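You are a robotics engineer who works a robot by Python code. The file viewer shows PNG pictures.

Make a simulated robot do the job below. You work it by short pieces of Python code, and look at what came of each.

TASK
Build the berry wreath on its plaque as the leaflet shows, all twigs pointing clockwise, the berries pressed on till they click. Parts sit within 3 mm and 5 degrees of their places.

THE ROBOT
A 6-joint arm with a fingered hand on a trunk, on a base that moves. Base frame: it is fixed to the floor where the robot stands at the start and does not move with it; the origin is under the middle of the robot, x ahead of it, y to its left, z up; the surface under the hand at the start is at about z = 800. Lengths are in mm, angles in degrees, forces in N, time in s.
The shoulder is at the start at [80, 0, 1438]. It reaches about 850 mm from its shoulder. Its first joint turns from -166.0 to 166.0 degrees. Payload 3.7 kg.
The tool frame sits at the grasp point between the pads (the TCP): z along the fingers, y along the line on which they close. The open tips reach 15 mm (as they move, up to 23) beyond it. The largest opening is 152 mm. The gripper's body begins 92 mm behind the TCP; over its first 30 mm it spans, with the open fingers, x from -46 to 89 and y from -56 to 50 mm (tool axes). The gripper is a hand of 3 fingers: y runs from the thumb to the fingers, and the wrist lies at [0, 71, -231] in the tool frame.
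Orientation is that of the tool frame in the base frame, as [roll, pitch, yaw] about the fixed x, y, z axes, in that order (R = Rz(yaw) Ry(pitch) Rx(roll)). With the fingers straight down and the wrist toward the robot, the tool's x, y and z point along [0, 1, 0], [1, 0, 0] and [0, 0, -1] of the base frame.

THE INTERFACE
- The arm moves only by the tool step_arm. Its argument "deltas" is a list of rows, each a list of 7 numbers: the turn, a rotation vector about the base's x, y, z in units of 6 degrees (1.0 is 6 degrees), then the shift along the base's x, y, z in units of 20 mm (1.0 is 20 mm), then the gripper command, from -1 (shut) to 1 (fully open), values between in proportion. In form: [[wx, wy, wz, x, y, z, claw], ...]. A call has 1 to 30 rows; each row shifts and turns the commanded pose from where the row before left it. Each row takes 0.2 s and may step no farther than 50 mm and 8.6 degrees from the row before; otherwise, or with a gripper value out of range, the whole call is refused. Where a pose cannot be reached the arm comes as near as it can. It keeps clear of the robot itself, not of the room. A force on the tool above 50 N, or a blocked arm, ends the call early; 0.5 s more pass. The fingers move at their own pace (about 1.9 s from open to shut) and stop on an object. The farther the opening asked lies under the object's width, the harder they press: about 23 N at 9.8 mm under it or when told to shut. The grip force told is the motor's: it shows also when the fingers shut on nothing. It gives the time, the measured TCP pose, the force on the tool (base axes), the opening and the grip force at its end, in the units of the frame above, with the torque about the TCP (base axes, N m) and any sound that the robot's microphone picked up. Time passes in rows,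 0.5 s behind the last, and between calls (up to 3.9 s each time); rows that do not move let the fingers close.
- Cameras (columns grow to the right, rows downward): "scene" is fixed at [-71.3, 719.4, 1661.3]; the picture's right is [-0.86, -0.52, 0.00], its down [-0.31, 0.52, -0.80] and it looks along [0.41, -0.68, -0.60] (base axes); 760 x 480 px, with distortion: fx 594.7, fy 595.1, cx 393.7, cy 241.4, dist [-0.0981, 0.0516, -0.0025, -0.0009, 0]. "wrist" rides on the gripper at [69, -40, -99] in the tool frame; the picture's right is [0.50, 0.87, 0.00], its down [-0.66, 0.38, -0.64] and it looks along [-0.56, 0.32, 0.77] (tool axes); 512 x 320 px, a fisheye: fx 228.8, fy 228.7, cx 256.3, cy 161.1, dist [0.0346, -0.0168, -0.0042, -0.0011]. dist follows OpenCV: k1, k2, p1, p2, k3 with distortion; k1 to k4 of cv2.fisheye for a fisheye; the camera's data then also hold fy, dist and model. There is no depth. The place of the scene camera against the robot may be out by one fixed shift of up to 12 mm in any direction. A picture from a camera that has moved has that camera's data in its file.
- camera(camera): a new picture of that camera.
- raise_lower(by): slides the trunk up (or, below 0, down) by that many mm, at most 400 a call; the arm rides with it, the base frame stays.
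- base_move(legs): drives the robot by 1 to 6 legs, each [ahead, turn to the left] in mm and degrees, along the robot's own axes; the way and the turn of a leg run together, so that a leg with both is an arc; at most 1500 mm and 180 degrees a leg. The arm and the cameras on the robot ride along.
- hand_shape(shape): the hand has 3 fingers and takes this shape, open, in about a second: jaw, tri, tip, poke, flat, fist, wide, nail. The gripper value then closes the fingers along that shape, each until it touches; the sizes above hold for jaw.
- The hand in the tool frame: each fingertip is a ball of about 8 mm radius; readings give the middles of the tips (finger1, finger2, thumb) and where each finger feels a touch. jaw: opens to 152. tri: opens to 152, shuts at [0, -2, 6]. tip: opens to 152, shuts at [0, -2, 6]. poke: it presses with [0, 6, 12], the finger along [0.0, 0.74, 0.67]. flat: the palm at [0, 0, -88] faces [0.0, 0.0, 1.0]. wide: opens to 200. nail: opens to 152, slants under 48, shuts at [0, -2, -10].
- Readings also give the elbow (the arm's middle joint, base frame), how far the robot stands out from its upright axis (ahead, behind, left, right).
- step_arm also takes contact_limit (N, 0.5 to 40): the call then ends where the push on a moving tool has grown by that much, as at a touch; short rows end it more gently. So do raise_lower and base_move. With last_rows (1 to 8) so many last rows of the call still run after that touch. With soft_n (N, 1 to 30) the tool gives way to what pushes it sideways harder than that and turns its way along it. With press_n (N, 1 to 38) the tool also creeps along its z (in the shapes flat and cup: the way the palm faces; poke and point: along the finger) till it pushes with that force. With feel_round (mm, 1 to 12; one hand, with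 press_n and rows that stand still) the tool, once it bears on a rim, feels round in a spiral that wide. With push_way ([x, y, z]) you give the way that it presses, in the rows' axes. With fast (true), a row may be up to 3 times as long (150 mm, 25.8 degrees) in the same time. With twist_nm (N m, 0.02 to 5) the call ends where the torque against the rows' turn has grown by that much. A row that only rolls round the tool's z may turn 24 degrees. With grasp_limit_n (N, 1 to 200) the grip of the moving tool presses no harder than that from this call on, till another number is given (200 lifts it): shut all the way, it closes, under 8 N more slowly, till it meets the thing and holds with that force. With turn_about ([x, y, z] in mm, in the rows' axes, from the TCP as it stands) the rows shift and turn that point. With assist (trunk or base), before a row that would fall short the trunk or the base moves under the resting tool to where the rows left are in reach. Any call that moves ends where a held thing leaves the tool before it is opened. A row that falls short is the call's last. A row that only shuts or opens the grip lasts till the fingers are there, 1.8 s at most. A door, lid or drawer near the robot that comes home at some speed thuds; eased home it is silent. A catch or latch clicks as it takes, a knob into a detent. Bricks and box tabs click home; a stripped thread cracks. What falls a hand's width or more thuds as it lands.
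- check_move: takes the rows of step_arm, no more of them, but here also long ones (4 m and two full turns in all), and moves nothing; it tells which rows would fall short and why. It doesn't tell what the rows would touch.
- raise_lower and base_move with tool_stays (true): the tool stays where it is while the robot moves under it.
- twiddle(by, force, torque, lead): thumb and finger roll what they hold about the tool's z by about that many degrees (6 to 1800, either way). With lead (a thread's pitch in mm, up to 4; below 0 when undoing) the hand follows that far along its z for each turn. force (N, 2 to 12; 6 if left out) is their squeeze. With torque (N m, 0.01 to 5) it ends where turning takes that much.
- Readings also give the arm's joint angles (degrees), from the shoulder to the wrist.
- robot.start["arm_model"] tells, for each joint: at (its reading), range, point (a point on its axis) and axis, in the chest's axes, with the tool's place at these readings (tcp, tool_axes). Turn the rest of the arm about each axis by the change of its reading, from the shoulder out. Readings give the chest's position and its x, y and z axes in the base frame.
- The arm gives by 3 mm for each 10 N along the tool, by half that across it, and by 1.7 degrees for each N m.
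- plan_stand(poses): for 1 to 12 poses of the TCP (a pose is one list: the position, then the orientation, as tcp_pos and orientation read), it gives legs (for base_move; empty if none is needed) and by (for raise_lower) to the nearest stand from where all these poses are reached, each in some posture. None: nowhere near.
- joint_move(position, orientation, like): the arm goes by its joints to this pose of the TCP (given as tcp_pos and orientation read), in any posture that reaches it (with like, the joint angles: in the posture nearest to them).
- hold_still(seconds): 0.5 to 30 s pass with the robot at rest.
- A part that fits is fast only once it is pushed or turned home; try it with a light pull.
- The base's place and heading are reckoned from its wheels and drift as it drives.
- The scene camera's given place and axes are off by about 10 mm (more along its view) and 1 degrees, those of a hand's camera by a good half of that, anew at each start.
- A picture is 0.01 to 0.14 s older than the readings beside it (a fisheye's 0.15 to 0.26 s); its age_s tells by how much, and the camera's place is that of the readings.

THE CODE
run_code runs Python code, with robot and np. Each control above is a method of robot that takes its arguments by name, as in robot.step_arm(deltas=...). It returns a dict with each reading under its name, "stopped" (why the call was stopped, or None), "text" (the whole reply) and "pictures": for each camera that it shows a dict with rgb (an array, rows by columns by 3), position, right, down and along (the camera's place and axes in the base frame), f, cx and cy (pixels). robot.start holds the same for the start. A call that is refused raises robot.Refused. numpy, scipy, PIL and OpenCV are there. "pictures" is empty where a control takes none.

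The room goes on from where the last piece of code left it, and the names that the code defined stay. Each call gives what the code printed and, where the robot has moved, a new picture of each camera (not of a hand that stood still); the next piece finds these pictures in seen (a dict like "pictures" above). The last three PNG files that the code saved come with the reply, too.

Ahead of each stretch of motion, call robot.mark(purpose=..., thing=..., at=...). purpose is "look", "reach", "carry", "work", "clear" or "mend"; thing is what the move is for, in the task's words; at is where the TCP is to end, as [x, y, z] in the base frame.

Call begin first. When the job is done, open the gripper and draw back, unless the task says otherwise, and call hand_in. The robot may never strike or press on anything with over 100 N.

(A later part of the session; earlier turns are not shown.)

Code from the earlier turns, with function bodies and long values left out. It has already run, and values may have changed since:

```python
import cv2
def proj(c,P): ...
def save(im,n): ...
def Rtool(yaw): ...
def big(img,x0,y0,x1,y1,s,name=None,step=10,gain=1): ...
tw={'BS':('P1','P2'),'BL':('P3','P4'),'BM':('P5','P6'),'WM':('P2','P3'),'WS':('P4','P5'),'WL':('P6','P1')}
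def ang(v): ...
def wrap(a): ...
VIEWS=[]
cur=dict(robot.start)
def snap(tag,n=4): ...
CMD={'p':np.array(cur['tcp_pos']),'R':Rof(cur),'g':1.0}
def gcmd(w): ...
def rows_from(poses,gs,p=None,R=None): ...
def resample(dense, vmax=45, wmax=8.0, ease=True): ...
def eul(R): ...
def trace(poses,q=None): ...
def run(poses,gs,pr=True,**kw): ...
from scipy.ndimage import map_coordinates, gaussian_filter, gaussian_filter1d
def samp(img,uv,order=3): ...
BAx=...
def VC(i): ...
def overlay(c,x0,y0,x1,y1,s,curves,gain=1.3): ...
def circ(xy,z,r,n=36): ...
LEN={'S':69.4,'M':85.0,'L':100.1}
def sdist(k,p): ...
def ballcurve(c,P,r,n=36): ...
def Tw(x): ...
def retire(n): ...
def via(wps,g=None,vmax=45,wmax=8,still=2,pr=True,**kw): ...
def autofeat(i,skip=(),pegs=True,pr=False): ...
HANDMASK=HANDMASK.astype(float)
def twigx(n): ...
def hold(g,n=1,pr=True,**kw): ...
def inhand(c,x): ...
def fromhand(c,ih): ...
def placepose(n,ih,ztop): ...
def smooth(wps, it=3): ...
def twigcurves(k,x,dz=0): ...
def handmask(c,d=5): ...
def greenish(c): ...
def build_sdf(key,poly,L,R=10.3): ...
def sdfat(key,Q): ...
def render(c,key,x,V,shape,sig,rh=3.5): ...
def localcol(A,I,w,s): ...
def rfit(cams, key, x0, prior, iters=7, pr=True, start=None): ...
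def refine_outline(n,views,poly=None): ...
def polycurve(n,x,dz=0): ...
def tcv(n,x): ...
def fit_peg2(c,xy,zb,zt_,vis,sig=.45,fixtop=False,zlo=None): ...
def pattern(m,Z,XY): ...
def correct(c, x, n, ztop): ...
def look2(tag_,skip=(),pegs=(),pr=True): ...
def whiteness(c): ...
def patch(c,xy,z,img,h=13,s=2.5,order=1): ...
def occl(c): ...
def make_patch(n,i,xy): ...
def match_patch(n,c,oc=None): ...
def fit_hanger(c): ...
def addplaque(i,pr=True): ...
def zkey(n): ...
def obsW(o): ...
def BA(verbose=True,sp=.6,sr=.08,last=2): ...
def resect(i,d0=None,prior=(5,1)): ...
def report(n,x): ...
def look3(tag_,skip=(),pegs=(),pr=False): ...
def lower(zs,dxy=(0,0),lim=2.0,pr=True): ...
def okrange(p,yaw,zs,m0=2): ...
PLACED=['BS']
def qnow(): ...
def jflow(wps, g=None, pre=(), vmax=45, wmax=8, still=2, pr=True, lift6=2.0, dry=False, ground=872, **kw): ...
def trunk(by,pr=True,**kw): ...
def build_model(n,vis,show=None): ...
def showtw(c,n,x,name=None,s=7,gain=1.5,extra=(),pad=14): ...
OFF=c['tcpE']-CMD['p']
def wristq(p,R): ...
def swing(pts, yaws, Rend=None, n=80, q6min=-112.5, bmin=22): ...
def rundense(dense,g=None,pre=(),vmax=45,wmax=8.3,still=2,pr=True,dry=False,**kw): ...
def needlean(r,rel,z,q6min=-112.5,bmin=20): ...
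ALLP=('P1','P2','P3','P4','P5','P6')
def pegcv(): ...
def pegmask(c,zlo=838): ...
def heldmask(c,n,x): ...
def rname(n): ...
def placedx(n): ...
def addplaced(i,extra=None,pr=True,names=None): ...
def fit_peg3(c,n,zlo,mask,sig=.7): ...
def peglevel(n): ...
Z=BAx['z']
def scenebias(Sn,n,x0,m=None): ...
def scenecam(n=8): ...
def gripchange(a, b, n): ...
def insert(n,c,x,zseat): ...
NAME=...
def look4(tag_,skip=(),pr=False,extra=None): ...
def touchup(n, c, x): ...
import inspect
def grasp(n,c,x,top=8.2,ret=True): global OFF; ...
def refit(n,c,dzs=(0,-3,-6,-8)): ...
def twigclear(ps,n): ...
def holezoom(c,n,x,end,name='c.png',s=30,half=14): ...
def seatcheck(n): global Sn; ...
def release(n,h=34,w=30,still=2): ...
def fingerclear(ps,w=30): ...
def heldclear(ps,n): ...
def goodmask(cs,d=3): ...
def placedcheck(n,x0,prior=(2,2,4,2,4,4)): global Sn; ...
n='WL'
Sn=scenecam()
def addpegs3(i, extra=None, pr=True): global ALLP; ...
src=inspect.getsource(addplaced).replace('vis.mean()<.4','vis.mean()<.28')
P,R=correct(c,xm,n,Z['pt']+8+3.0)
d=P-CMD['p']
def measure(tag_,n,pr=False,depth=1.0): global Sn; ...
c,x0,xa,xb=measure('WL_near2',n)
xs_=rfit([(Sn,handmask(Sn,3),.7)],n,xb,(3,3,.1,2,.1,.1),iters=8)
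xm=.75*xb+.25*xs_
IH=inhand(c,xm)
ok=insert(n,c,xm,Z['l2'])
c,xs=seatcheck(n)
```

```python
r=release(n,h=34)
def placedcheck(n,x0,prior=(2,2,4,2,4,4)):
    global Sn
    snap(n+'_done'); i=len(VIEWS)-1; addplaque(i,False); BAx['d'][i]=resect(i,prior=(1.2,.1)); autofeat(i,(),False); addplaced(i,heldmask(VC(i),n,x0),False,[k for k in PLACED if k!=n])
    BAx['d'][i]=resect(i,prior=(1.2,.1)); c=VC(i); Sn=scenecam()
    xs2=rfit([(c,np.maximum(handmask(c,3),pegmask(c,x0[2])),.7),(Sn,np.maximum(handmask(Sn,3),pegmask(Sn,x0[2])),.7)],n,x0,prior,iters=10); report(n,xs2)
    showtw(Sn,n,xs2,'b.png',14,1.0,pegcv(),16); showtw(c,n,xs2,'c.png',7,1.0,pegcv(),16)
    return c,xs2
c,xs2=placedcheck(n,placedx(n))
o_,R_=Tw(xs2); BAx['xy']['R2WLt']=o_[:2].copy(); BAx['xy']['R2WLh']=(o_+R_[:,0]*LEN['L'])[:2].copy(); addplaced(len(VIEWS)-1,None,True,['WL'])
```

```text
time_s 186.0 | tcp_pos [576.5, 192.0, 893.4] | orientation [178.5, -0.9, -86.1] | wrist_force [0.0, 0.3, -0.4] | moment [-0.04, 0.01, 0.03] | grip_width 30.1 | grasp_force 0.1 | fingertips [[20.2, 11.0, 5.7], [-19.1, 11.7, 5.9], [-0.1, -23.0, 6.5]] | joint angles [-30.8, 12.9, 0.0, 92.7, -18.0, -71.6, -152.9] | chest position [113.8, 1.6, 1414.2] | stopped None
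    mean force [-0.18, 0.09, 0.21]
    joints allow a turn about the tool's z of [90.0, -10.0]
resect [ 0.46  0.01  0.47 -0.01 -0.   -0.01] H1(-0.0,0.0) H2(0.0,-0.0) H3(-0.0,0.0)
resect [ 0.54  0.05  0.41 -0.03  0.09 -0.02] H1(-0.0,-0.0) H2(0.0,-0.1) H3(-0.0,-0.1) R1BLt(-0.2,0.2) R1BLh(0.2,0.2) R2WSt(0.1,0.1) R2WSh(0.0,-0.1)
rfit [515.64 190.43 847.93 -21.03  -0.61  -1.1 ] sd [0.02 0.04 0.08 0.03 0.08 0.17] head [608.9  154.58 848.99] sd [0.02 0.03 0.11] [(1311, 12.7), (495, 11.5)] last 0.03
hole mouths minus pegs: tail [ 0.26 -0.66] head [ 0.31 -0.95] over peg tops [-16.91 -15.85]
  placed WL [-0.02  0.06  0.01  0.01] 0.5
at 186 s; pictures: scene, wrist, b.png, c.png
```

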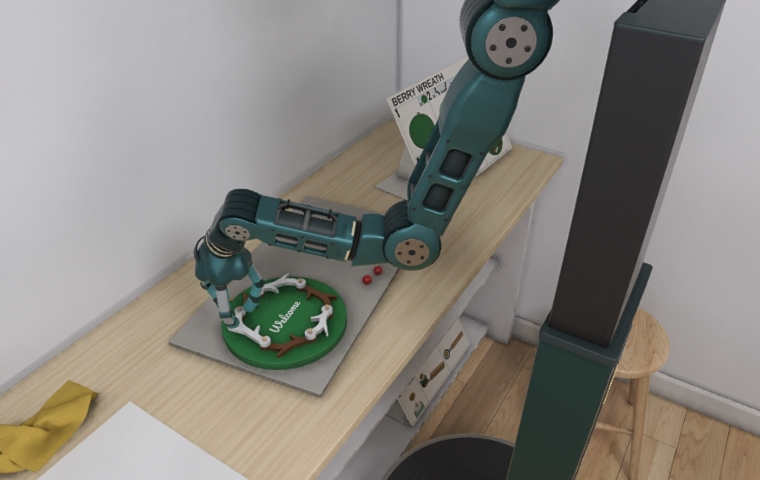

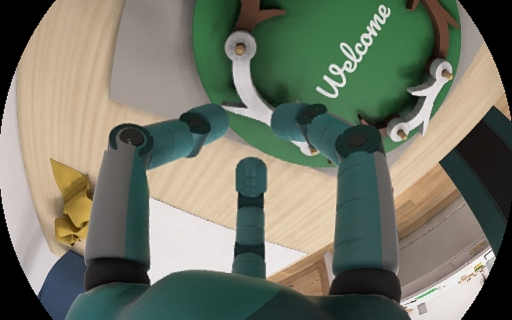

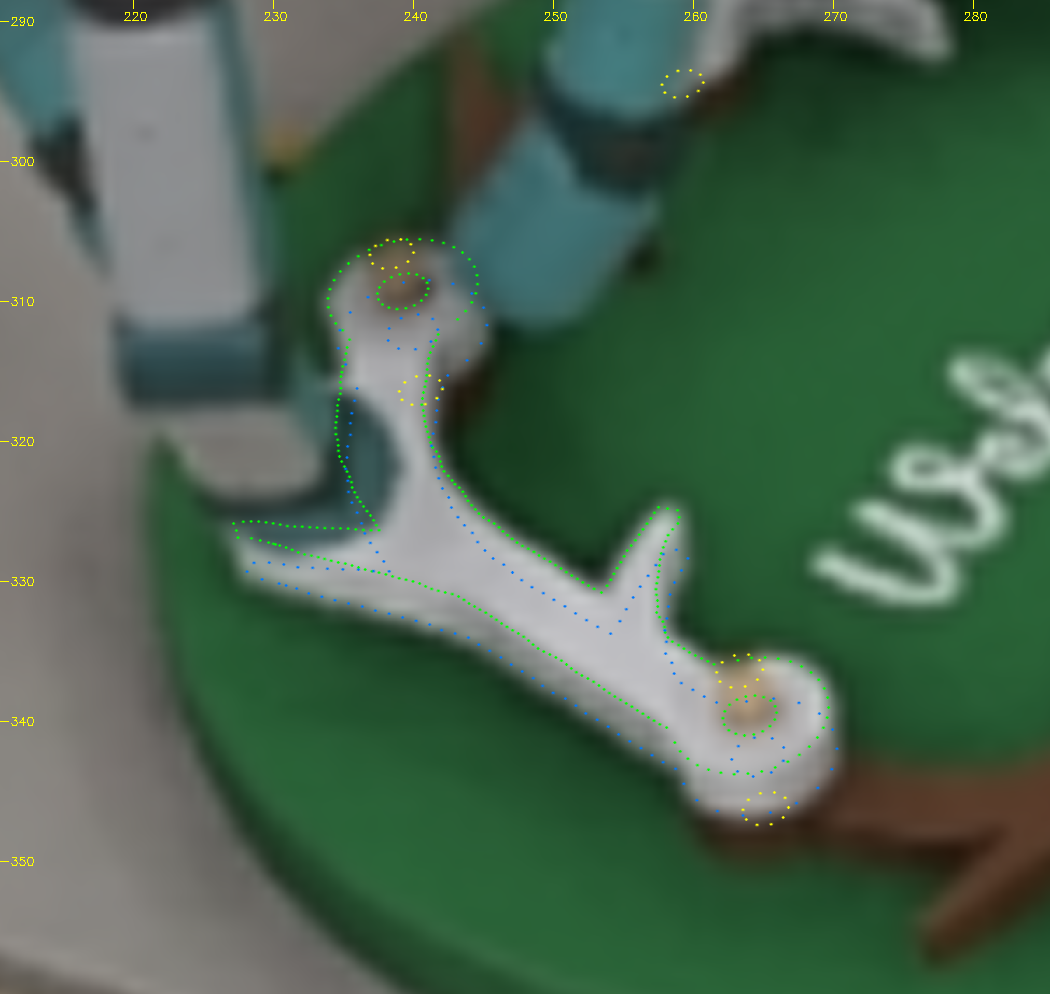

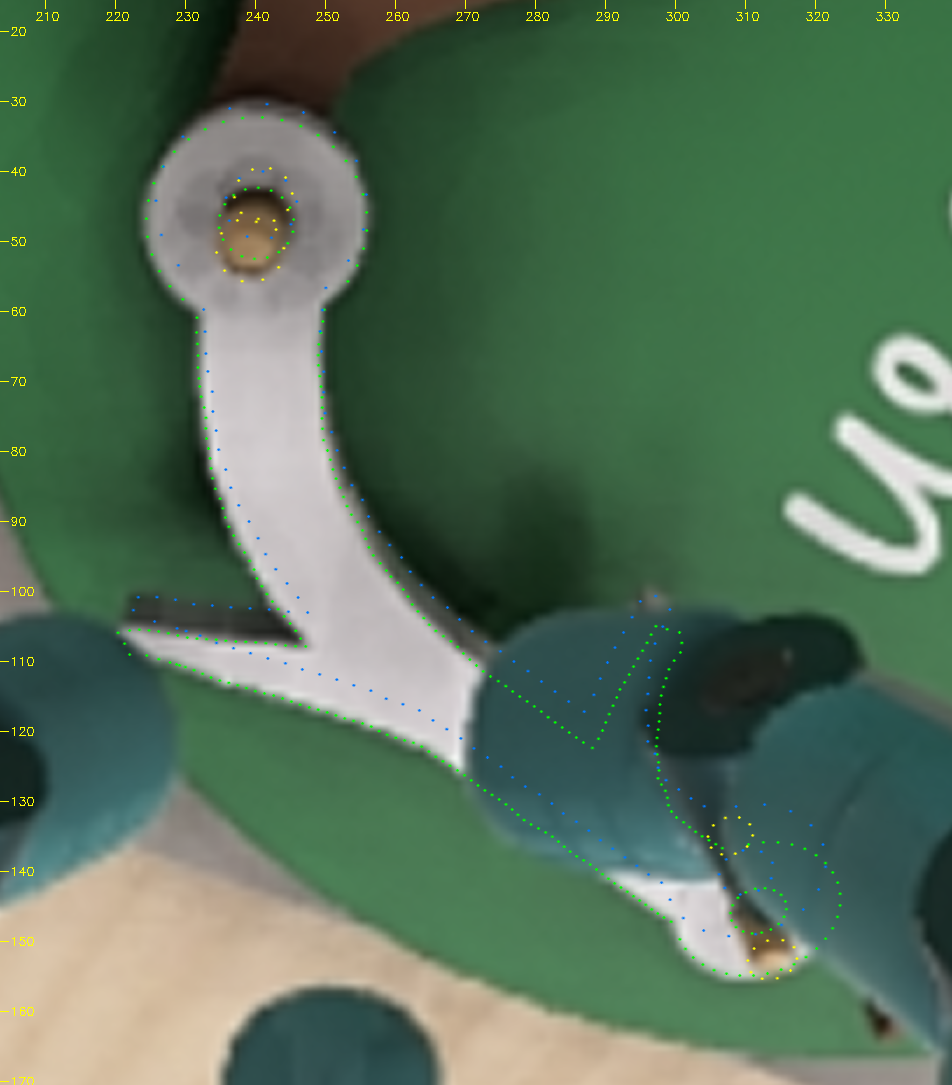

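```python
tags={v['tag']:k for k,v in enumerate(VIEWS)}
tiles=[]
for tg,bs in (('WM_shut',['b6']),('WS_shut',['b1','b2']),('WS_mid2',['b3','b5']),('WL_shut',['b4','b2']),('WM_up2',['b2'])):
    cc=VC(tags[tg])
    for b in bs:
        P=np.r_[BAx['xy'][b],Z['be']]; d=P-cc['position']; dist=np.linalg.norm(d); w=d/dist
        e1=np.cross(w,[0,0,1.]); e1/=np.linalg.norm(e1); e2=np.cross(w,e1)
        g=np.linspace(-15,15,300); U,V=np.meshgrid(g,g); Q=P+U[...,None]*e1+V[...,None]*e2
        uv=proj(cc,Q.reshape(-1,3)).reshape(300,300,2).astype(np.float32)
        im=cv2.remap(np.float32(cc['rgb']),uv[...,0],uv[...,1],cv2.INTER_CUBIC); im=np.uint8(np.clip((np.clip(im,0,255)/255)**.7*290,0,255)).copy()
        for a in np.linspace(0,6.28,40): cv2.circle(im,(int(150+90*np.cos(a)),int(150+90*np.sin(a))),1,(0,255,0),-1)
        cv2.putText(im,'%s el%d d%d'%(b,np.degrees(np.arcsin(-w[2])),dist),(5,20),0,.6,(255,255,0),1); tiles.append(im)
save(np.vstack([np.hstack(tiles[:4]),np.hstack(tiles[4:8])]),'a.png')
Sn=scenecam(16)
save(big(Sn['rgb'],380,50,520,215,7,None,20,1.1),'b.png')
```

```text
at 186 s; pictures: a.png, b.png
```

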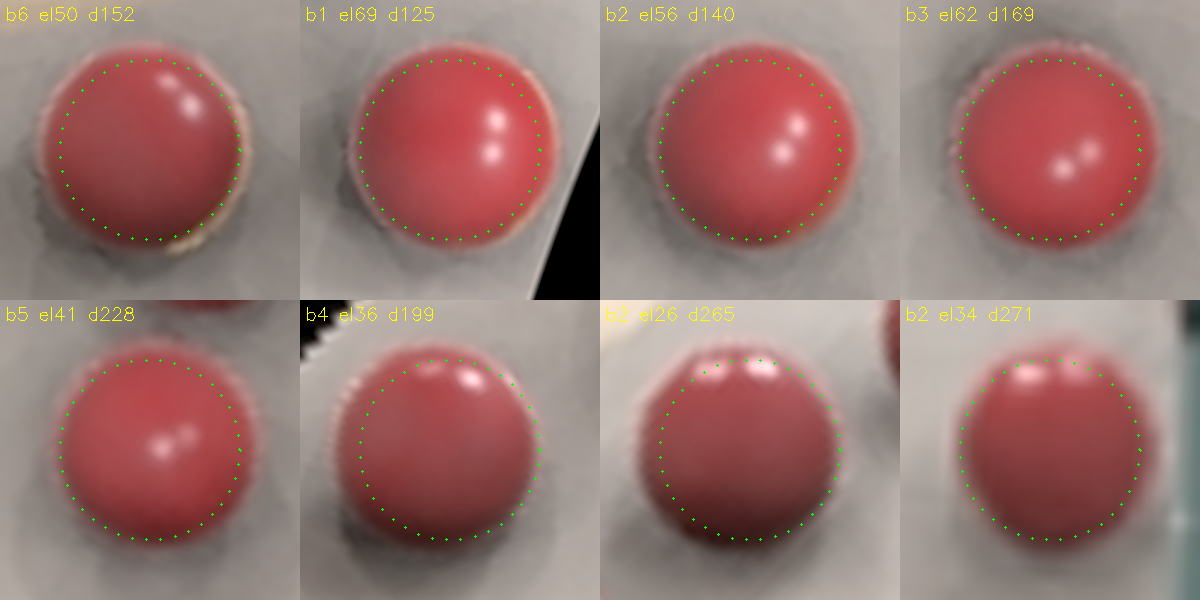

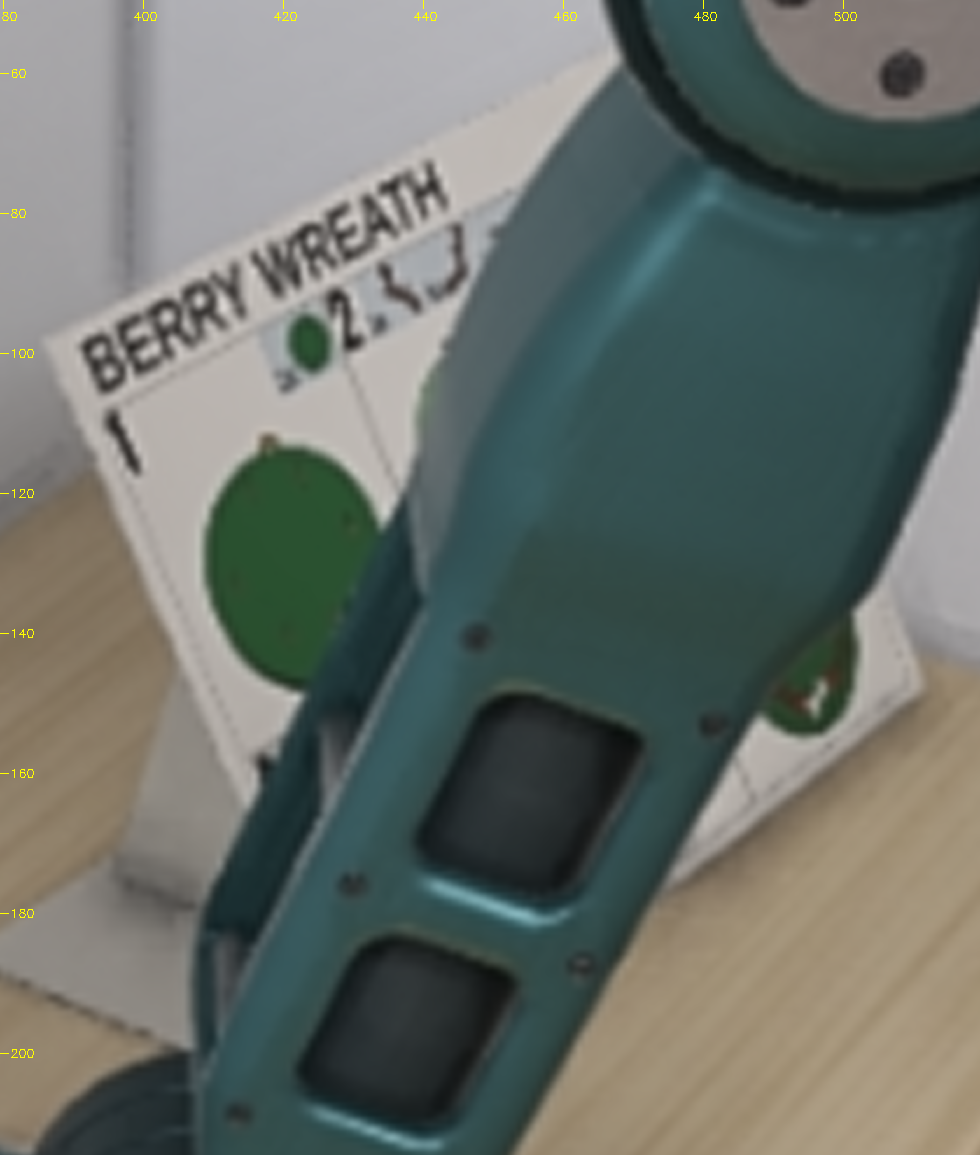

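```python
from scipy.optimize import least_squares
def ballfit(c,P0,R0=10.,mask=None,it=4,show=None):
    # silhouette of a red ball: returns view direction, angular radius, rms (mm), share of the rim used
    I=np.asarray(c['rgb'],np.float64); red=I[...,0]-.5*(I[...,1]+I[...,2]); lum=I.sum(2)
    d=P0-c['position']; dist=np.linalg.norm(d); d=d/dist; a0=R0/dist; A=np.radians(np.arange(0,360,6)); D=np.c_[np.cos(A),np.sin(A)]
    pxa=a0*c['f']; used=0; e=9
    for k in range(it):
        w=[.45,.3,.22,.2,.2,.2][k]; w=max(w,2.6/pxa); rs=np.linspace(1-w,1+w,61)
        e1=np.cross(d,[0,0,1.]); e1/=np.linalg.norm(e1); e2=np.cross(d,e1)
        Pq=D[:,None,:]*(rs*a0)[None,:,None]; V=d+Pq[...,:1]*e1+Pq[...,1:]*e2
        uv=proj(c,c['position']+100*V.reshape(-1,3)).reshape(len(A),len(rs),2)
        v=samp(red,uv); ins=v[:,:12].mean(1); out=v[:,-12:].mean(1)
        ok=(ins-out>14)&(uv[...,0].min(1)>1)&(uv[...,0].max(1)<I.shape[1]-2)&(uv[...,1].min(1)>1)&(uv[...,1].max(1)<I.shape[0]-2)&(samp(lum,uv).min(1)>8)
        if mask is not None: ok&=samp(mask,uv,0).max(1)<.5
        g=-gaussian_filter1d(v,max(1.5,.6/(pxa*(rs[1]-rs[0]))),axis=1,order=1,mode='nearest'); gm=np.clip(g-.5*g.max(1,keepdims=True),0,None)
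        rr=(gm*rs).sum(1)/(gm.sum(1)+1e-9)*a0*dist
        if ok.sum()<10: return None
        pts=D[ok]*rr[ok,None]
        f=lambda x:np.r_[np.linalg.norm(pts-x[:2],axis=1)-x[2],(x[2]-R0)*.3]
        s=least_squares(f,[0,0,a0*dist],loss='soft_l1',f_scale=.15); x=s.x; e=np.sqrt(np.mean(s.fun**2)); used=ok.mean()
        dl=d; d=d+(x[0]*e1+x[1]*e2)/dist; d/=np.linalg.norm(d); a0=x[2]/dist
    return dict(d=d,a=a0,e=e,used=used,uv=proj(c,c['position']+100*d)[0],pts=c['position']+dist*(dl+(pts[:,:1]*e1+pts[:,1:]*e2)/dist))
BER=['b%d'%k for k in range(1,7)]
rows=[]
for i in range(len(VIEWS)):
    if i in (38,39,48): continue
    cc=VC(i); hm=np.maximum(handmask(cc,3),0)
    for b in BER:
        P=np.r_[BAx['xy'][b],Z['be']]; d=P-cc['position']; dist=np.linalg.norm(d)
        if dist>235 or d@cc['along']<20: continue
        f=ballfit(cc,P,10,hm)
        if f is None or f['used']<.8 or f['e']>.3: continue
        q=cc['position']+f['d']*(Z['be']-cc['position'][2])/f['d'][2]
        rows.append((i,b,f)); print(i,VIEWS[i]['tag'],b,'dist %.0f el %.0f R %.2f e %.2f'%(dist,np.degrees(np.arcsin(-f['d'][2])),f['a']*np.linalg.norm(q-cc['position']),f['e']),np.round(q[:2]-P[:2],2),i in BAx['d'])
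```

```text
50 WM_hover b3 dist 217 el 36 R 10.07 e 0.15 [-0.56  0.02] True
50 WM_hover b4 dist 188 el 43 R 10.15 e 0.10 [-0.5  -0.82] True
50 WM_hover b6 dist 157 el 55 R 10.25 e 0.15 [-0.11 -1.06] True
51 WM_down b3 dist 215 el 33 R 10.01 e 0.10 [-0.16  0.19] False
51 WM_down b4 dist 185 el 40 R 10.13 e 0.13 [ 0.04 -0.53] False
51 WM_down b6 dist 152 el 51 R 10.19 e 0.23 [ 0.46 -0.75] False
52 WM_shut b3 dist 215 el 33 R 10.06 e 0.11 [-1.05  1.45] False
52 WM_shut b6 dist 152 el 50 R 10.30 e 0.21 [-0.31 -0.47] False
53 WM_up b3 dist 218 el 34 R 10.09 e 0.13 [-0.93  1.38] False
53 WM_up b6 dist 157 el 52 R 10.26 e 0.17 [-0.34  0.19] False
54 WM_up2 b6 dist 180 el 58 R 10.19 e 0.14 [ 0.25 -0.01] False
60 WS_hover b1 dist 137 el 72 R 10.05 e 0.06 [-0.31  0.61] True
60 WS_hover b2 dist 151 el 59 R 9.97 e 0.09 [-0.43  0.47] True
61 WS_down b1 dist 125 el 70 R 10.09 e 0.07 [-0.21  0.24] False
61 WS_down b2 dist 141 el 56 R 9.99 e 0.08 [-0.33  0.16] False
62 WS_shut b1 dist 125 el 69 R 10.17 e 0.06 [-0.72  0.08] False
62 WS_shut b2 dist 141 el 56 R 10.03 e 0.08 [-0.88 -0.26] False
63 WS_up b1 dist 130 el 70 R 10.12 e 0.11 [-0.12  0.05] False
63 WS_up b2 dist 145 el 58 R 10.05 e 0.07 [-0.18 -0.21] False
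64 WS_up1 b1 dist 131 el 70 R 10.12 e 0.09 [-0.18  0.09] False
64 WS_up1 b2 dist 146 el 58 R 10.04 e 0.06 [-0.24 -0.1 ] False
65 WS_up2 b1 dist 137 el 72 R 10.12 e 0.06 [-1.28 -0.1 ] False
65 WS_up2 b2 dist 151 el 59 R 10.01 e 0.09 [-1.45 -0.25] False
66 WS_mid b3 dist 170 el 62 R 9.96 e 0.05 [-0.36 -0.82] False
66 WS_mid b4 dist 195 el 50 R 9.94 e 0.07 [ 0.01 -1.4 ] False
66 WS_mid b5 dist 228 el 41 R 9.84 e 0.06 [ 0.38 -1.74] False
67 WS_mid2 b3 dist 170 el 62 R 9.94 e 0.06 [-0.74 -0.39] False
67 WS_mid2 b4 dist 195 el 50 R 9.90 e 0.09 [-0.69 -0.93] False
67 WS_mid2 b5 dist 228 el 41 R 9.80 e 0.07 [-0.68 -1.22] False
75 WL_hover b3 dist 235 el 34 R 9.83 e 0.24 [-1.81  1.  ] False
75 WL_hover b4 dist 207 el 39 R 9.92 e 0.19 [-1.46  0.15] False
76 WL_down b3 dist 227 el 31 R 9.66 e 0.29 [-2.07  1.51] False
76 WL_down b4 dist 198 el 36 R 9.86 e 0.22 [-1.42  0.49] False
77 WL_shut b3 dist 228 el 31 R 9.83 e 0.27 [-2.44  0.71] False
77 WL_shut b4 dist 200 el 36 R 9.84 e 0.26 [-2.19 -0.19] False
78 WL_up b3 dist 229 el 32 R 9.76 e 0.29 [-3.18  1.79] False
78 WL_up b4 dist 201 el 37 R 9.80 e 0.28 [-2.88  0.82] False
79 WL_up2 b4 dist 215 el 42 R 9.89 e 0.17 [-2.42  1.2 ] False
at 186 s; pictures: none, as the robot has not moved
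```

```python
cc=VC(len(VIEWS)-1); HM0=np.maximum(goodmask([VC(tags['WS_hover']),VC(tags['WS_shut'])],5),HANDMASK)
def virtcam(p,R):
    v=dict(cc); Rr=R@cc['RtE'].T; v['position']=p+Rr@(cc['position']-cc['tcpE'])
    for k in ('right','down','along'): v[k]=Rr@cc[k]
    return v
def visfrac(v,P):
    uv=proj(v,P); ins=(uv[:,0]>2)&(uv[:,0]<509)&(uv[:,1]>2)&(uv[:,1]<317); return (ins&(samp(HM0,uv,0)<.5)).mean()
for k in ALLP:
    wn=[m for m in PLACED if m[0]=='W' and k in tw[m]][0]; o,R=Tw(placedx(wn)); out=[]
    for yaw in range(-170,-85,10):
        p=np.r_[BAx['xy'][k],876]; v=virtcam(p,Rtool(yaw))
        cl=min(sdist(wn[1],(R.T@(p+Rtool(yaw)@np.array([18.7*np.cos(a),18.7*np.sin(a),0])-o))[:2]) for a in np.radians([30,150,-90]))
        hs=''.join(str(int(visfrac(v,circ(BAx['xy'][h],830,12))>.9)) for h in ('H1','H2','H3'))
        ts=''.join(m+' ' for m in PLACED if visfrac(v,polycurve(m,placedx(m)))>.55)
        print(k,yaw,'stem %.1f'%cl,hs,ts,okrange(np.r_[p[:2],0],yaw,(862,895)))
```

```text
P1 -170 stem 4.0 000 BS WM WL  r 442 rel  169 q7  -77 best 10.0@1425 (1380, 1475)
P1 -160 stem 6.4 100 BS BM  r 442 rel  179 q7  -87 best 13.1@1415 (1345, 1475)
P1 -150 stem 7.5 100 BS BM  r 442 rel -170 q7  -98 best 15.8@1400 (1305, 1475)
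P1 -140 stem 7.5 101 BS BM  r 442 rel -160 q7 -108 best 18.1@1385 (1270, 1475)
P1 -130 stem 7.6 101 BS BM WS  r 442 rel -150 q7 -119 best 20.6@1365 (1240, 1475)
P1 -120 stem 6.1 101 BS WS  r 442 rel -140 q7 -130 best 22.4@1350 (1215, 1475)
P1 -110 stem 3.3 011 BS WS  r 442 rel -130 q7 -140 best 24.0@1335 (1195, 1475)
P1 -100 stem 0.3 011 BS BL WS  r 442 rel -120 q7 -148 best 23.6@1355 (1185, 1475)
P1 -90 stem -2.9 010 BS BL WM WS WL  r 442 rel -110 q7 -153 best 18.7@1435 (1180, 1475)
P2 -170 stem 5.8 101 BM WM  r 434 rel  178 q7  -85 best 13.1@1425 (1355, 1475)
P2 -160 stem 7.9 111 BM WM WS  r 434 rel -171 q7  -96 best 15.8@1410 (1315, 1475)
P2 -150 stem 7.9 011 BS BM WM WS  r 434 rel -161 q7 -106 best 18.1@1395 (1280, 1475)
P2 -140 stem 7.9 010 BS BL BM WM WS  r 434 rel -151 q7 -117 best 20.6@1375 (1250, 1475)
P2 -130 stem 6.7 010 BL WM WS  r 434 rel -141 q7 -128 best 22.7@1355 (1225, 1475)
P2 -120 stem 3.5 010 BL WM WS  r 434 rel -131 q7 -139 best 24.4@1340 (1205, 1475)
P2 -110 stem 0.2 000 BL WM WS  r 434 rel -121 q7 -147 best 24.3@1350 (1195, 1475)
P2 -100 stem -3.0 000 BL WM  r 434 rel -111 q7 -152 best 19.5@1435 (1185, 1475)
P2 -90 stem -5.6 100 BL WM WL  r 434 rel -101 q7 -162 best  9.1@1475 (1280, 1475)
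P3 -170 stem 2.2 000 BS BL BM WS  r 366 rel -174 q7  -89 best 17.3@1465 (1365, 1475)
P3 -160 stem 4.9 000 BL WS  r 366 rel -164 q7 -100 best 20.0@1445 (1330, 1475)
P3 -150 stem 7.1 000 BL WS  r 366 rel -154 q7 -111 best 22.4@1425 (1300, 1475)
P3 -140 stem 8.1 001 BS BL WL  r 366 rel -144 q7 -122 best 24.6@1405 (1270, 1475)
P3 -130 stem 8.1 101 BS WL  r 366 rel -134 q7 -133 best 26.6@1385 (1250, 1475)
P3 -120 stem 8.1 000 BS BM WL  r 366 rel -124 q7 -144 best 27.8@1370 (1240, 1475)
P3 -110 stem 5.6 000 BS BM WL  r 366 rel -114 q7 -148 best 23.6@1445 (1230, 1475)
P3 -100 stem 2.7 000 BM WL  r 366 rel -104 q7 -159 best 12.7@1475 (1250, 1475)
P3 -90 stem -0.5 000 WS WL  r 366 rel  -94 q7 -173 best -1.8@1475 None
P4 -170 stem 8.0 000 BS WL  r 279 rel  177 q7  -80 best  9.6@1475 (1430, 1475)
P4 -160 stem 8.0 000 BS BM  r 279 rel -172 q7  -88 best 15.5@1475 (1395, 1475)
P4 -150 stem 7.9 001 BM WL  r 279 rel -162 q7  -95 best 21.8@1475 (1360, 1475)
P4 -140 stem 5.4 101 BL BM WS WL  r 279 rel -152 q7 -105 best 25.3@1460 (1325, 1475)
P4 -130 stem 2.1 100 BL WS WL  r 279 rel -142 q7 -117 best 27.8@1435 (1300, 1475)
P4 -120 stem -1.1 100 BL WM  r 279 rel -132 q7 -129 best 29.8@1415 (1280, 1475)
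P4 -110 stem -4.2 000 BL BM WM  r 279 rel -122 q7 -140 best 31.2@1400 (1265, 1475)
P4 -100 stem -5.1 010 BS BL BM WM  r 279 rel -112 q7 -145 best 26.4@1470 (1255, 1475)
P4 -90 stem -1.9 010 BS BL BM WM  r 279 rel -102 q7 -159 best 12.5@1475 (1275, 1475)
P5 -170 stem 3.1 000 BL WS WL  r 292 rel  163 q7  -70 best  2.7@1475 (1475, 1475)
P5 -160 stem 6.2 000 BL WS WL  r 292 rel  173 q7  -78 best  8.1@1475 (1440, 1475)
P5 -150 stem 8.1 010 BL WM WS WL  r 292 rel -176 q7  -85 best 13.8@1475 (1405, 1475)
P5 -140 stem 8.1 010 BL WM WS  r 292 rel -166 q7  -93 best 19.9@1475 (1365, 1475)
P5 -130 stem 8.1 011 BS BL WM WS  r 292 rel -156 q7 -102 best 24.0@1465 (1335, 1475)
P5 -120 stem 6.9 011 BS BM WM WS  r 292 rel -146 q7 -114 best 26.6@1440 (1305, 1475)
P5 -110 stem 4.1 111 BS WS  r 292 rel -136 q7 -126 best 28.7@1415 (1285, 1475)
P5 -100 stem 1.3 101 BS WS  r 292 rel -126 q7 -137 best 30.5@1400 (1265, 1475)
P5 -90 stem -1.7 101 BS WS WL  r 292 rel -116 q7 -144 best 27.7@1440 (1255, 1475)
P6 -170 stem 5.9 111 BM WM  r 373 rel  159 q7  -65 best  6.6@1475 (1450, 1475)
P6 -160 stem 7.8 111 BM WM  r 373 rel  169 q7  -74 best 11.3@1475 (1425, 1475)
P6 -150 stem 7.8 101 BS BM WM  r 373 rel  179 q7  -83 best 15.5@1470 (1390, 1475)
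P6 -140 stem 7.8 101 BS BM  r 373 rel -170 q7  -93 best 17.9@1455 (1350, 1475)
P6 -130 stem 6.7 100 BS BM  r 373 rel -160 q7 -104 best 20.5@1435 (1315, 1475)
P6 -120 stem 3.9 100 BS BM  r 373 rel -150 q7 -115 best 22.9@1415 (1285, 1475)
P6 -110 stem 0.8 100 BM WL  r 373 rel -140 q7 -126 best 25.1@1395 (1260, 1475)
P6 -100 stem -2.4 100 BM WS WL  r 373 rel -130 q7 -137 best 27.0@1375 (1245, 1475)
P6 -90 stem -5.7 100 WS WL  r 373 rel -120 q7 -145 best 26.3@1395 (1230, 1475)
at 186 s; pictures: none, as the robot has not moved
```

```python
RBER=10.05; BNAME='berry'
BPL={}   # peg -> centre of the berry placed on it
def ballmask(c,Ps,r=11.5):
    m=np.zeros(c['rgb'].shape[:2],np.uint8)
    for P in Ps:
        if (P-c['position'])@c['along']>0: cv2.fillPoly(m,[np.int32(np.round(proj(c,ballcurve(c,np.array(P,float),r))))],1)
    return cv2.dilate(m,np.ones((3,3),np.uint8)).astype(float)
def capsules(p,R,tips):
    out=[]
    for t in np.array(tips,float):
        u=np.r_[t[:2]/np.linalg.norm(t[:2]),0]
        out+=[p+R@(t+s*(u*.72+np.array([0,0,-.69]))) for s in np.arange(0,45,2.5)]
    return np.array(out)
def rim(c,P,caps,margin):
    # rim rays of the berry near P that no nearer finger hides
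    I=np.asarray(c['rgb'],np.float64); red=I[...,0]-.5*(I[...,1]+I[...,2])
    d=P-c['position']; dist=np.linalg.norm(d); d=d/dist; a0=RBER/dist; pxa=a0*c['f']; fish=c['model']=='fisheye'
    A=np.radians(np.arange(0,360,5 if fish else 10)); D=np.c_[np.cos(A),np.sin(A)]; w=(3.0 if fish else 2.2)/pxa; rs=np.linspace(1-w,1+w,61)
    e1=np.cross(d,[0,0,1.]); e1/=np.linalg.norm(e1); e2=np.cross(d,e1)
    Pq=D[:,None,:]*(rs*a0)[None,:,None]; V=d+Pq[...,:1]*e1+Pq[...,1:]*e2
    uv=proj(c,c['position']+100*V.reshape(-1,3)).reshape(len(A),len(rs),2); v=samp(red,uv); ins=v[:,:8].mean(1); out=v[:,-8:].mean(1)
    ok=(ins-out>12)&(ins>12)
    if caps is not None:
        Vc=V[:,30]/np.linalg.norm(V[:,30],axis=1)[:,None]; Q=caps-c['position']; t=Vc@Q.T; perp=np.sqrt(np.maximum((Q**2).sum(1)[None]-t**2,0))
        ok&=~((perp<9.3+margin)&(t<dist+2)).any(1)
    g=-gaussian_filter1d(v,.6/(pxa*(rs[1]-rs[0])),axis=1,order=1,mode='nearest'); gm=np.clip(g-.5*g.max(1,keepdims=True),0,None)
    rr=(gm*rs).sum(1)/(gm.sum(1)+1e-9)*a0
    W=d+(D[:,:1]*e1+D[:,1:]*e2)*rr[:,None]; W/=np.linalg.norm(W,axis=1)[:,None]
    return W[ok]
def berryfit(cams,P0,prior,caps=None,pr=True,rsig=.08):
    P=np.array(P0,float); k=len(cams); bias=np.zeros(k)
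    for it in range(5):
        rays=[rim(c,P,caps,1.2 if c['model']=='fisheye' else 2.2) for c in cams]
        def f(x):
            out=[(x[:3]-P0)/np.array(prior),x[3:]/[rsig if c['model']=='fisheye' else .3 for c in cams]]
            for j,(c,W) in enumerate(zip(cams,rays)):
                q=x[:3]-c['position']; out.append((np.sqrt(np.maximum(q@q-(W@q)**2,0))-RBER-x[3+j])/(.3 if c['model']=='fisheye' else .6))
            return np.concatenate(out)
        s=least_squares(f,np.r_[P,bias],loss='soft_l1',f_scale=1.); P=s.x[:3]; bias=s.x[3:]
    sd=np.sqrt(np.diag(np.linalg.inv(s.jac.T@s.jac)))[:3]
    if pr: print('berry',np.round(P,2),'sd',np.round(sd,2),'rim',[len(W) for W in rays],'bias',np.round(bias,2),'rms',np.round(np.sqrt(np.mean(s.fun**2)),2))
    berryfit.rays=rays
    return P
def showball(c,P,W=None,s=10,half=38,extra=()):
    u=np.round(proj(c,P)[0]).astype(int); cv=[(ballcurve(c,P,RBER),(0,255,0))]+list(extra)
    if W is not None and len(W): cv.append((c['position']+100*W,(0,200,255)))
    return overlay(c,u[0]-half,u[1]-half,u[0]+half,u[1]+half,s,cv,1.3)
def vpath(P,yaw,up0,up1,top,Rend=None):
    # rise, cross over, and come down vertically on P
    pS=CMD['p'].copy(); yS=ang(CMD['R'][:,0]); yE=yS+wrap(yaw-yS); P=np.array(P,float)
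    a=np.r_[pS[:2],top]; b=np.r_[P[:2],top]; pts=[pS]+([a] if up0 else [])+[a+(b-a)*.3,b,P+[0,0,up1]]
    ys=[yS]+([yS] if up0 else [])+[yS+(yE-yS)*.3,yE,yE]
    return swing(pts,ys,Rend,q6min=-113.5)
def reach_rows(P,yaw,top=895,up0=False):
    dense=vpath(P,yaw,up0,26,top); ps=resample(dense,45,8.3); R=dense[-1][1]
    return ps+[(P+[0,0,dz],R) for dz in (17,9,3,0,0,0)]
b='b1'; yaw=-135
Pb=np.r_[BAx['xy'][b],Z['be']]; Ph=Pb+[0,0,14.5]
ps=reach_rows(Ph,yaw,905); trace(ps); print(len(ps),fingerclear(ps,32)); print(robot.check_move(deltas=rows_from(ps,[gcmd(32)]*len(ps)))['text'])
```

```text
max lean 0.0 ends [0. 0. 0. 0.]
[570. 168. 897.] [178.5  -1.  -90.3] [ -29.   10.    0.   97.  -19.  -74. -151.] 0.0
[553. 128. 899.] [178.7  -0.9 -97.6] [ -25.    6.    0.  104.  -21.  -77. -149.] 0.0
[536.  88. 900.] [ 178.9   -0.7 -104.8] [ -21.    1.    0.  109.  -23.  -78. -146.] 0.0
[519.  48. 899.] [ 179.1   -0.6 -112.1] [ -16.   -3.    0.  113.  -24.  -79. -144.] 0.0
[502.   9. 896.] [ 179.3   -0.5 -119.3] [ -10.   -6.    0.  116.  -24.  -79. -143.] 0.0
[485. -31. 890.] [ 179.5   -0.3 -126.5] [  -3.   -9.    0.  118.  -25.  -77. -142.] 0.0
[469. -68. 876.] [ 179.8   -0.1 -133.3] [   5.  -12.    0.  117.  -25.  -73. -141.] 0.0
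[465. -77. 860.] [-180.    0. -135.] [   7.  -12.    0.  114.  -25.  -70. -140.] 0.0
[465. -77. 851.] [-180.    0. -135.] [   7.  -13.    0.  112.  -25.  -68. -139.] 0.0
[465. -77. 843.] [-180.    0. -135.] [   7.  -13.    0.  110.  -26.  -66. -138.] 0.0
[465. -77. 837.] [-180.    0. -135.] [   7.  -13.    0.  109.  -26.  -65. -138.] 0.0
[465. -77. 834.] [-180.    0. -135.] [   7.  -13.    0.  108.  -26.  -65. -137.] 0.0
[465. -77. 834.] [-180.    0. -135.] [   7.  -13.    0.  108.  -26.  -65. -137.] 0.0
[465. -77. 834.] [-180.    0. -135.] [   7.  -13.    0.  108.  -26.  -65. -137.] 0.0
14 [ 21.1 818.5]
every row is in reach
fingertips at the last pose, as now bent (base frame): [[442.0, -83.0, 827.0], [469.0, -54.0, 827.0], [480.0, -93.0, 827.0]]
at 186 s; pictures: scene, wrist
```

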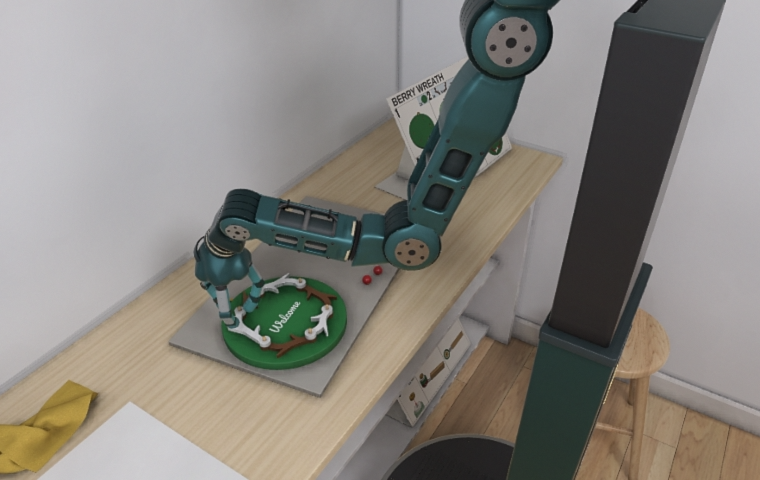

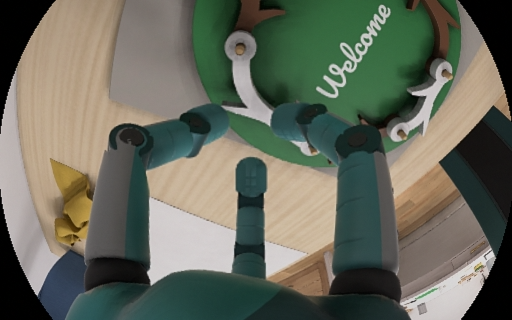

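```python
WB=34
def blook(tag_,b,pr=True):
    # camera pose from the other berries and the plaque, then the berry between the open fingers
    snap(tag_); i=len(VIEWS)-1; c=VC(i); hm=handmask(c,3); Pb=np.r_[BAx['xy'][b],Z['be']]
    caps=capsules(c['tcpE'],c['RtE'],cur['fingertips'])
    f=ballfit(c,Pb,10.05,hm,it=3); q=c['position']+f['d']*(Z['be']-c['position'][2])/f['d'][2]
    P=berryfit([c],q,(5,5,.6),caps,pr)
    print('berry in tool',np.round(c['RtE'].T@(P-c['tcpE']),2),'off',np.round(c['tcpE']-CMD['p'],2),'vs map',np.round(P-Pb,2))
    save(showball(c,P,berryfit.rays[0]),'a.png')
    return c,P
robot.mark(purpose='reach',thing=BNAME,at=list(np.round(Pb+[0,0,9])))
r=run(ps,gcmd(WB))
c,P=blook('b1_hover',b)
```

```text
time_s 188.9 | tcp_pos [461.9, -76.3, 832.3] | orientation [179.9, 0.1, -134.8] | wrist_force [0.4, 0.2, 0.3] | moment [0.02, -0.01, 0.0] | grip_width 34.3 | grasp_force 0.0 | fingertips [[21.5, 13.5, 6.4], [-22.3, 13.1, 5.5], [0.3, -24.5, 6.2]] | joint angles [7.0, -13.0, 0.0, 108.4, -25.8, -64.3, -137.4] | chest position [113.7, 1.4, 1414.2] | stopped None
    mean force [0.14, 0.62, -0.14]
    joints allow a turn about the tool's z of [80.0, -20.0]
berry [464.15 -77.82 819.46] sd [0.13 0.33 0.52] rim [72] bias [-0.] rms 0.34
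berry in tool [-0.02 -2.43 13.2 ] off [-2.85  1.08 -1.28] vs map [-1.11 -0.57  0.01]
at 189 s; pictures: scene, wrist, a.png
```

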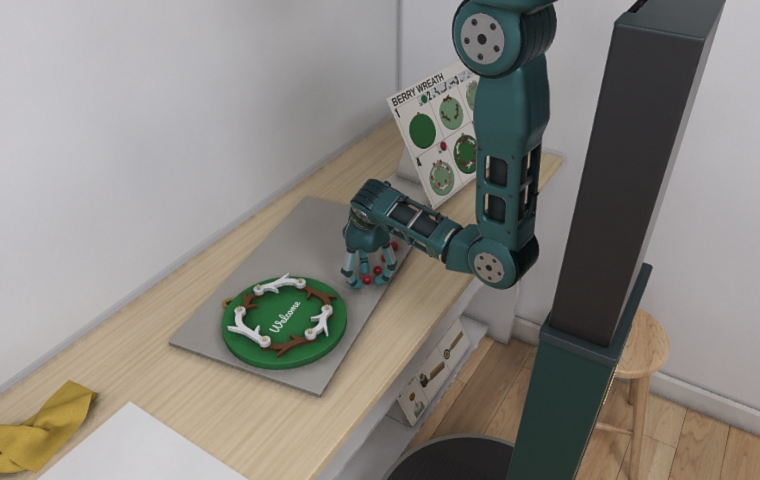

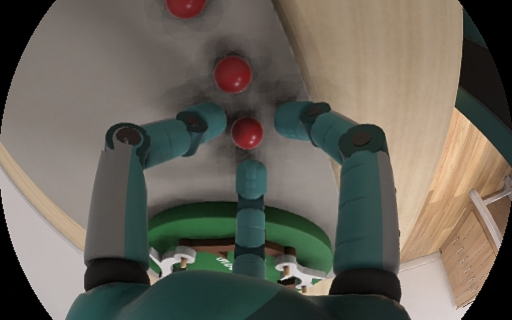

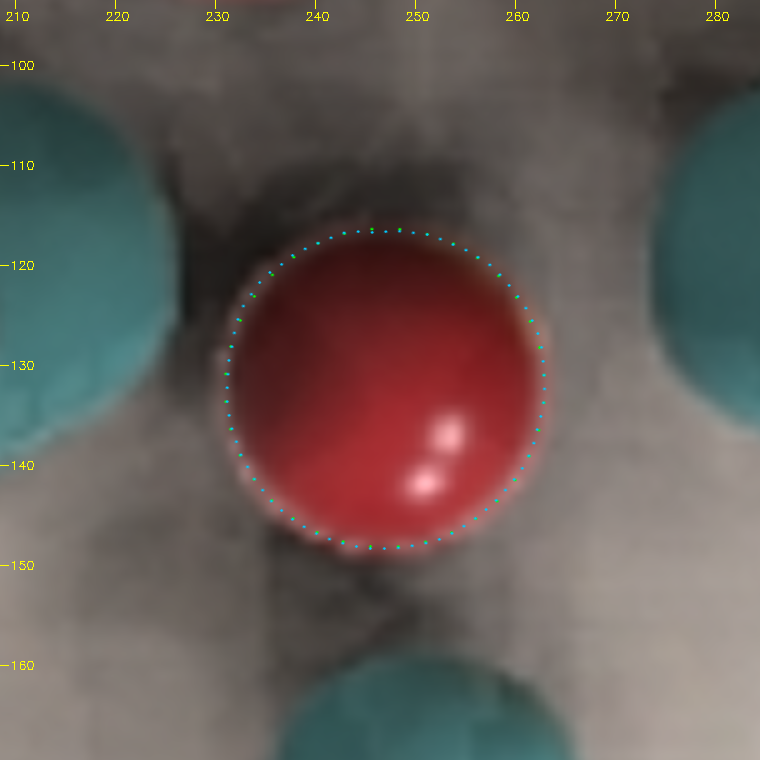

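```python
def bgrasp(b,c,P,top=9.0,F=5):
    global OFF
    OFF=c['tcpE']-CMD['p']; d=P-c['tcpE']; dz=-d[2]-top; pS=CMD['p'].copy(); RS=CMD['R']; dxy=d[:2]*.75
    zs=list(np.linspace(0,dz,max(2,int(np.ceil(dz/2)))+1)[1:])+[dz]
    r=run([(pS+np.r_[dxy,-z],RS) for z in zs],CMD['g'],contact_limit=2.5)
    c,P=blook(b+'_down',b); q=c['RtE'].T@(P-c['tcpE'])
    if np.hypot(*q[:2])>1.6 or q[2]>10.3: print('not closing'); return c,P,False
    r=hold(-1.0,5,grasp_limit_n=F)
    snap(b+'_shut'); c2=VC(len(VIEWS)-1); caps=capsules(c2['tcpE'],c2['RtE'],cur['fingertips'])
    P0=c2['tcpE']+c2['RtE']@q; P2=berryfit([c2],P0,(2,2,.4),caps); print('berry in tool',np.round(c2['RtE'].T@(P2-c2['tcpE']),2))
    save(showball(c2,P2,berryfit.rays[0]),'b.png'); retire(b)
    return c2,P2,True
c,P,ok=bgrasp(b,c,P)
```

```text
time_s 189.9 | tcp_pos [465.4, -77.7, 828.5] | orientation [179.9, 0.1, -134.8] | wrist_force [0.3, -0.6, 0.1] | moment [0.03, 0.0, 0.0] | grip_width 34.3 | grasp_force 0.1 | fingertips [[21.5, 13.5, 6.4], [-22.3, 13.1, 5.5], [0.3, -24.5, 6.2]] | joint angles [7.4, -12.6, 0.0, 107.1, -25.7, -63.4, -137.3] | chest position [113.8, 1.4, 1414.2] | stopped None
    joints allow a turn about the tool's z of [80.0, -20.0]
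berry [465.04 -78.1  819.33] sd [0.13 0.36 0.54] rim [72] bias [-0.03] rms 0.33
berry in tool [0.5  0.15 9.18] off [-1.08  0.6  -1.23] vs map [-0.22 -0.85 -0.12]
time_s 191.9 | tcp_pos [465.3, -77.7, 828.6] | orientation [179.9, 0.2, -134.8] | wrist_force [-0.9, -0.5, -0.9] | moment [0.02, 0.0, 0.01] | grip_width 15.6 | grasp_force 4.7 | fingertips [[14.8, 9.1, 5.8], [-13.3, 7.8, 6.3], [0.8, -15.8, 6.6]] | joint angles [7.4, -12.6, 0.0, 107.1, -25.7, -63.3, -137.3] | chest position [113.8, 1.4, 1414.2] | stopped None
    mean force [0.02, -0.04, 0.19]
    touch [[9.3, 6.3, 6.6], [-7.9, 4.3, 6.4], [1.0, -10.2, 6.8]]
    joints allow a turn about the tool's z of [80.0, -20.0]
berry [464.17 -78.43 819.44] sd [0.14 0.26 0.38] rim [36] bias [0.03] rms 0.39
berry in tool [1.3  0.47 9.13]
at 192 s; pictures: scene, wrist, a.png, b.png
```

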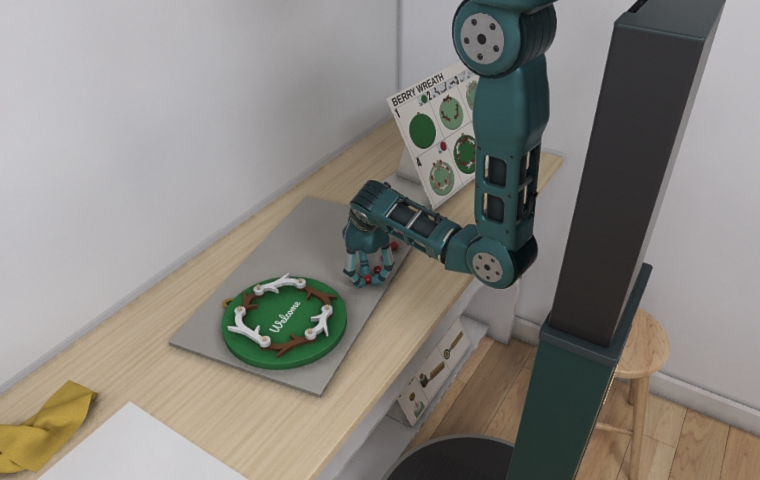

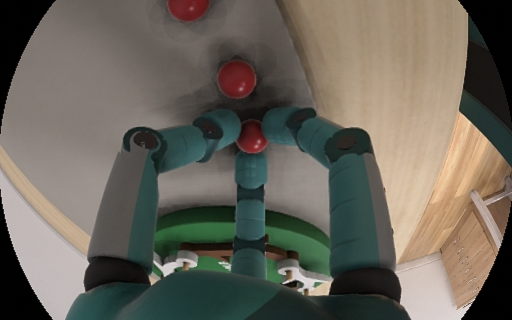

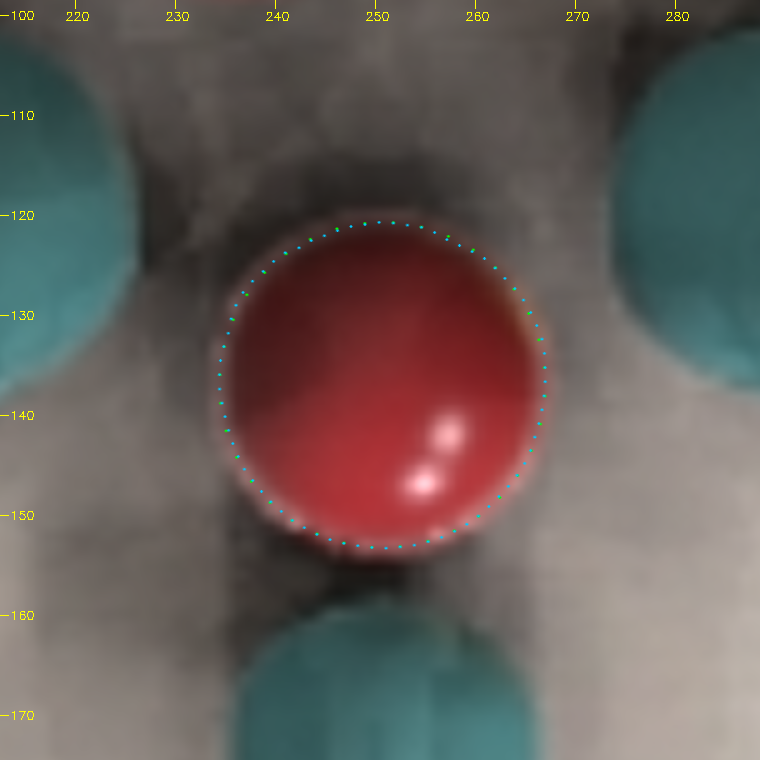

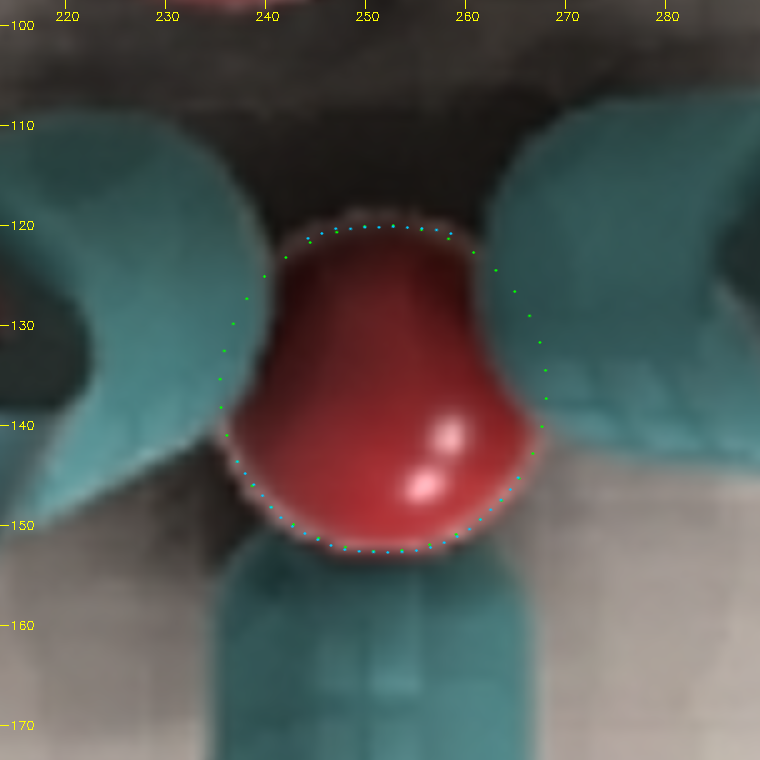

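```python
BH=c['RtE'].T@(P-c['tcpE']); peg='P5'; yawP=-132
PT=np.r_[BAx['xy'][peg],Z['pt']+7+9]
robot.mark(purpose='carry',thing=BNAME,at=list(np.round(PT+[0,0,9])))
pS=CMD['p'].copy(); RS=CMD['R']
r=run([(pS+[0,0,dz],RS) for dz in (2,6,10,10,10)],-1)
snap(b+'_up'); c=VC(len(VIEWS)-1); caps=capsules(c['tcpE'],c['RtE'],cur['fingertips'])
P=berryfit([c],c['tcpE']+c['RtE']@BH,(1,1,1),caps); print(np.round(c['RtE'].T@(P-c['tcpE'])-BH,2))
save(showball(c,P,berryfit.rays[0]),'a.png')
```

```text
time_s 193.0 | tcp_pos [465.7, -78.0, 838.9] | orientation [179.9, 0.2, -134.8] | wrist_force [0.0, -0.6, 0.2] | moment [-0.01, 0.0, 0.0] | grip_width 15.6 | grasp_force 4.8 | fingertips [[14.8, 9.1, 5.8], [-13.3, 7.8, 6.3], [0.8, -15.8, 6.6]] | joint angles [7.2, -12.8, 0.0, 109.4, -25.4, -65.3, -138.2] | chest position [113.7, 1.4, 1414.2] | stopped None
    mean force [0.41, 0.21, -0.11]
    touch [[8.4, 6.2, 7.5], [-7.9, 4.7, 6.9], [1.0, -9.2, 7.6]]
    joints allow a turn about the tool's z of [80.0, -20.0]
berry [463.9  -78.29 830.04] sd [0.19 0.46 0.69] rim [36] bias [0.02] rms 0.35
[ 0.18 -0.08 -0.23]
at 193 s; pictures: scene, wrist, a.png
```

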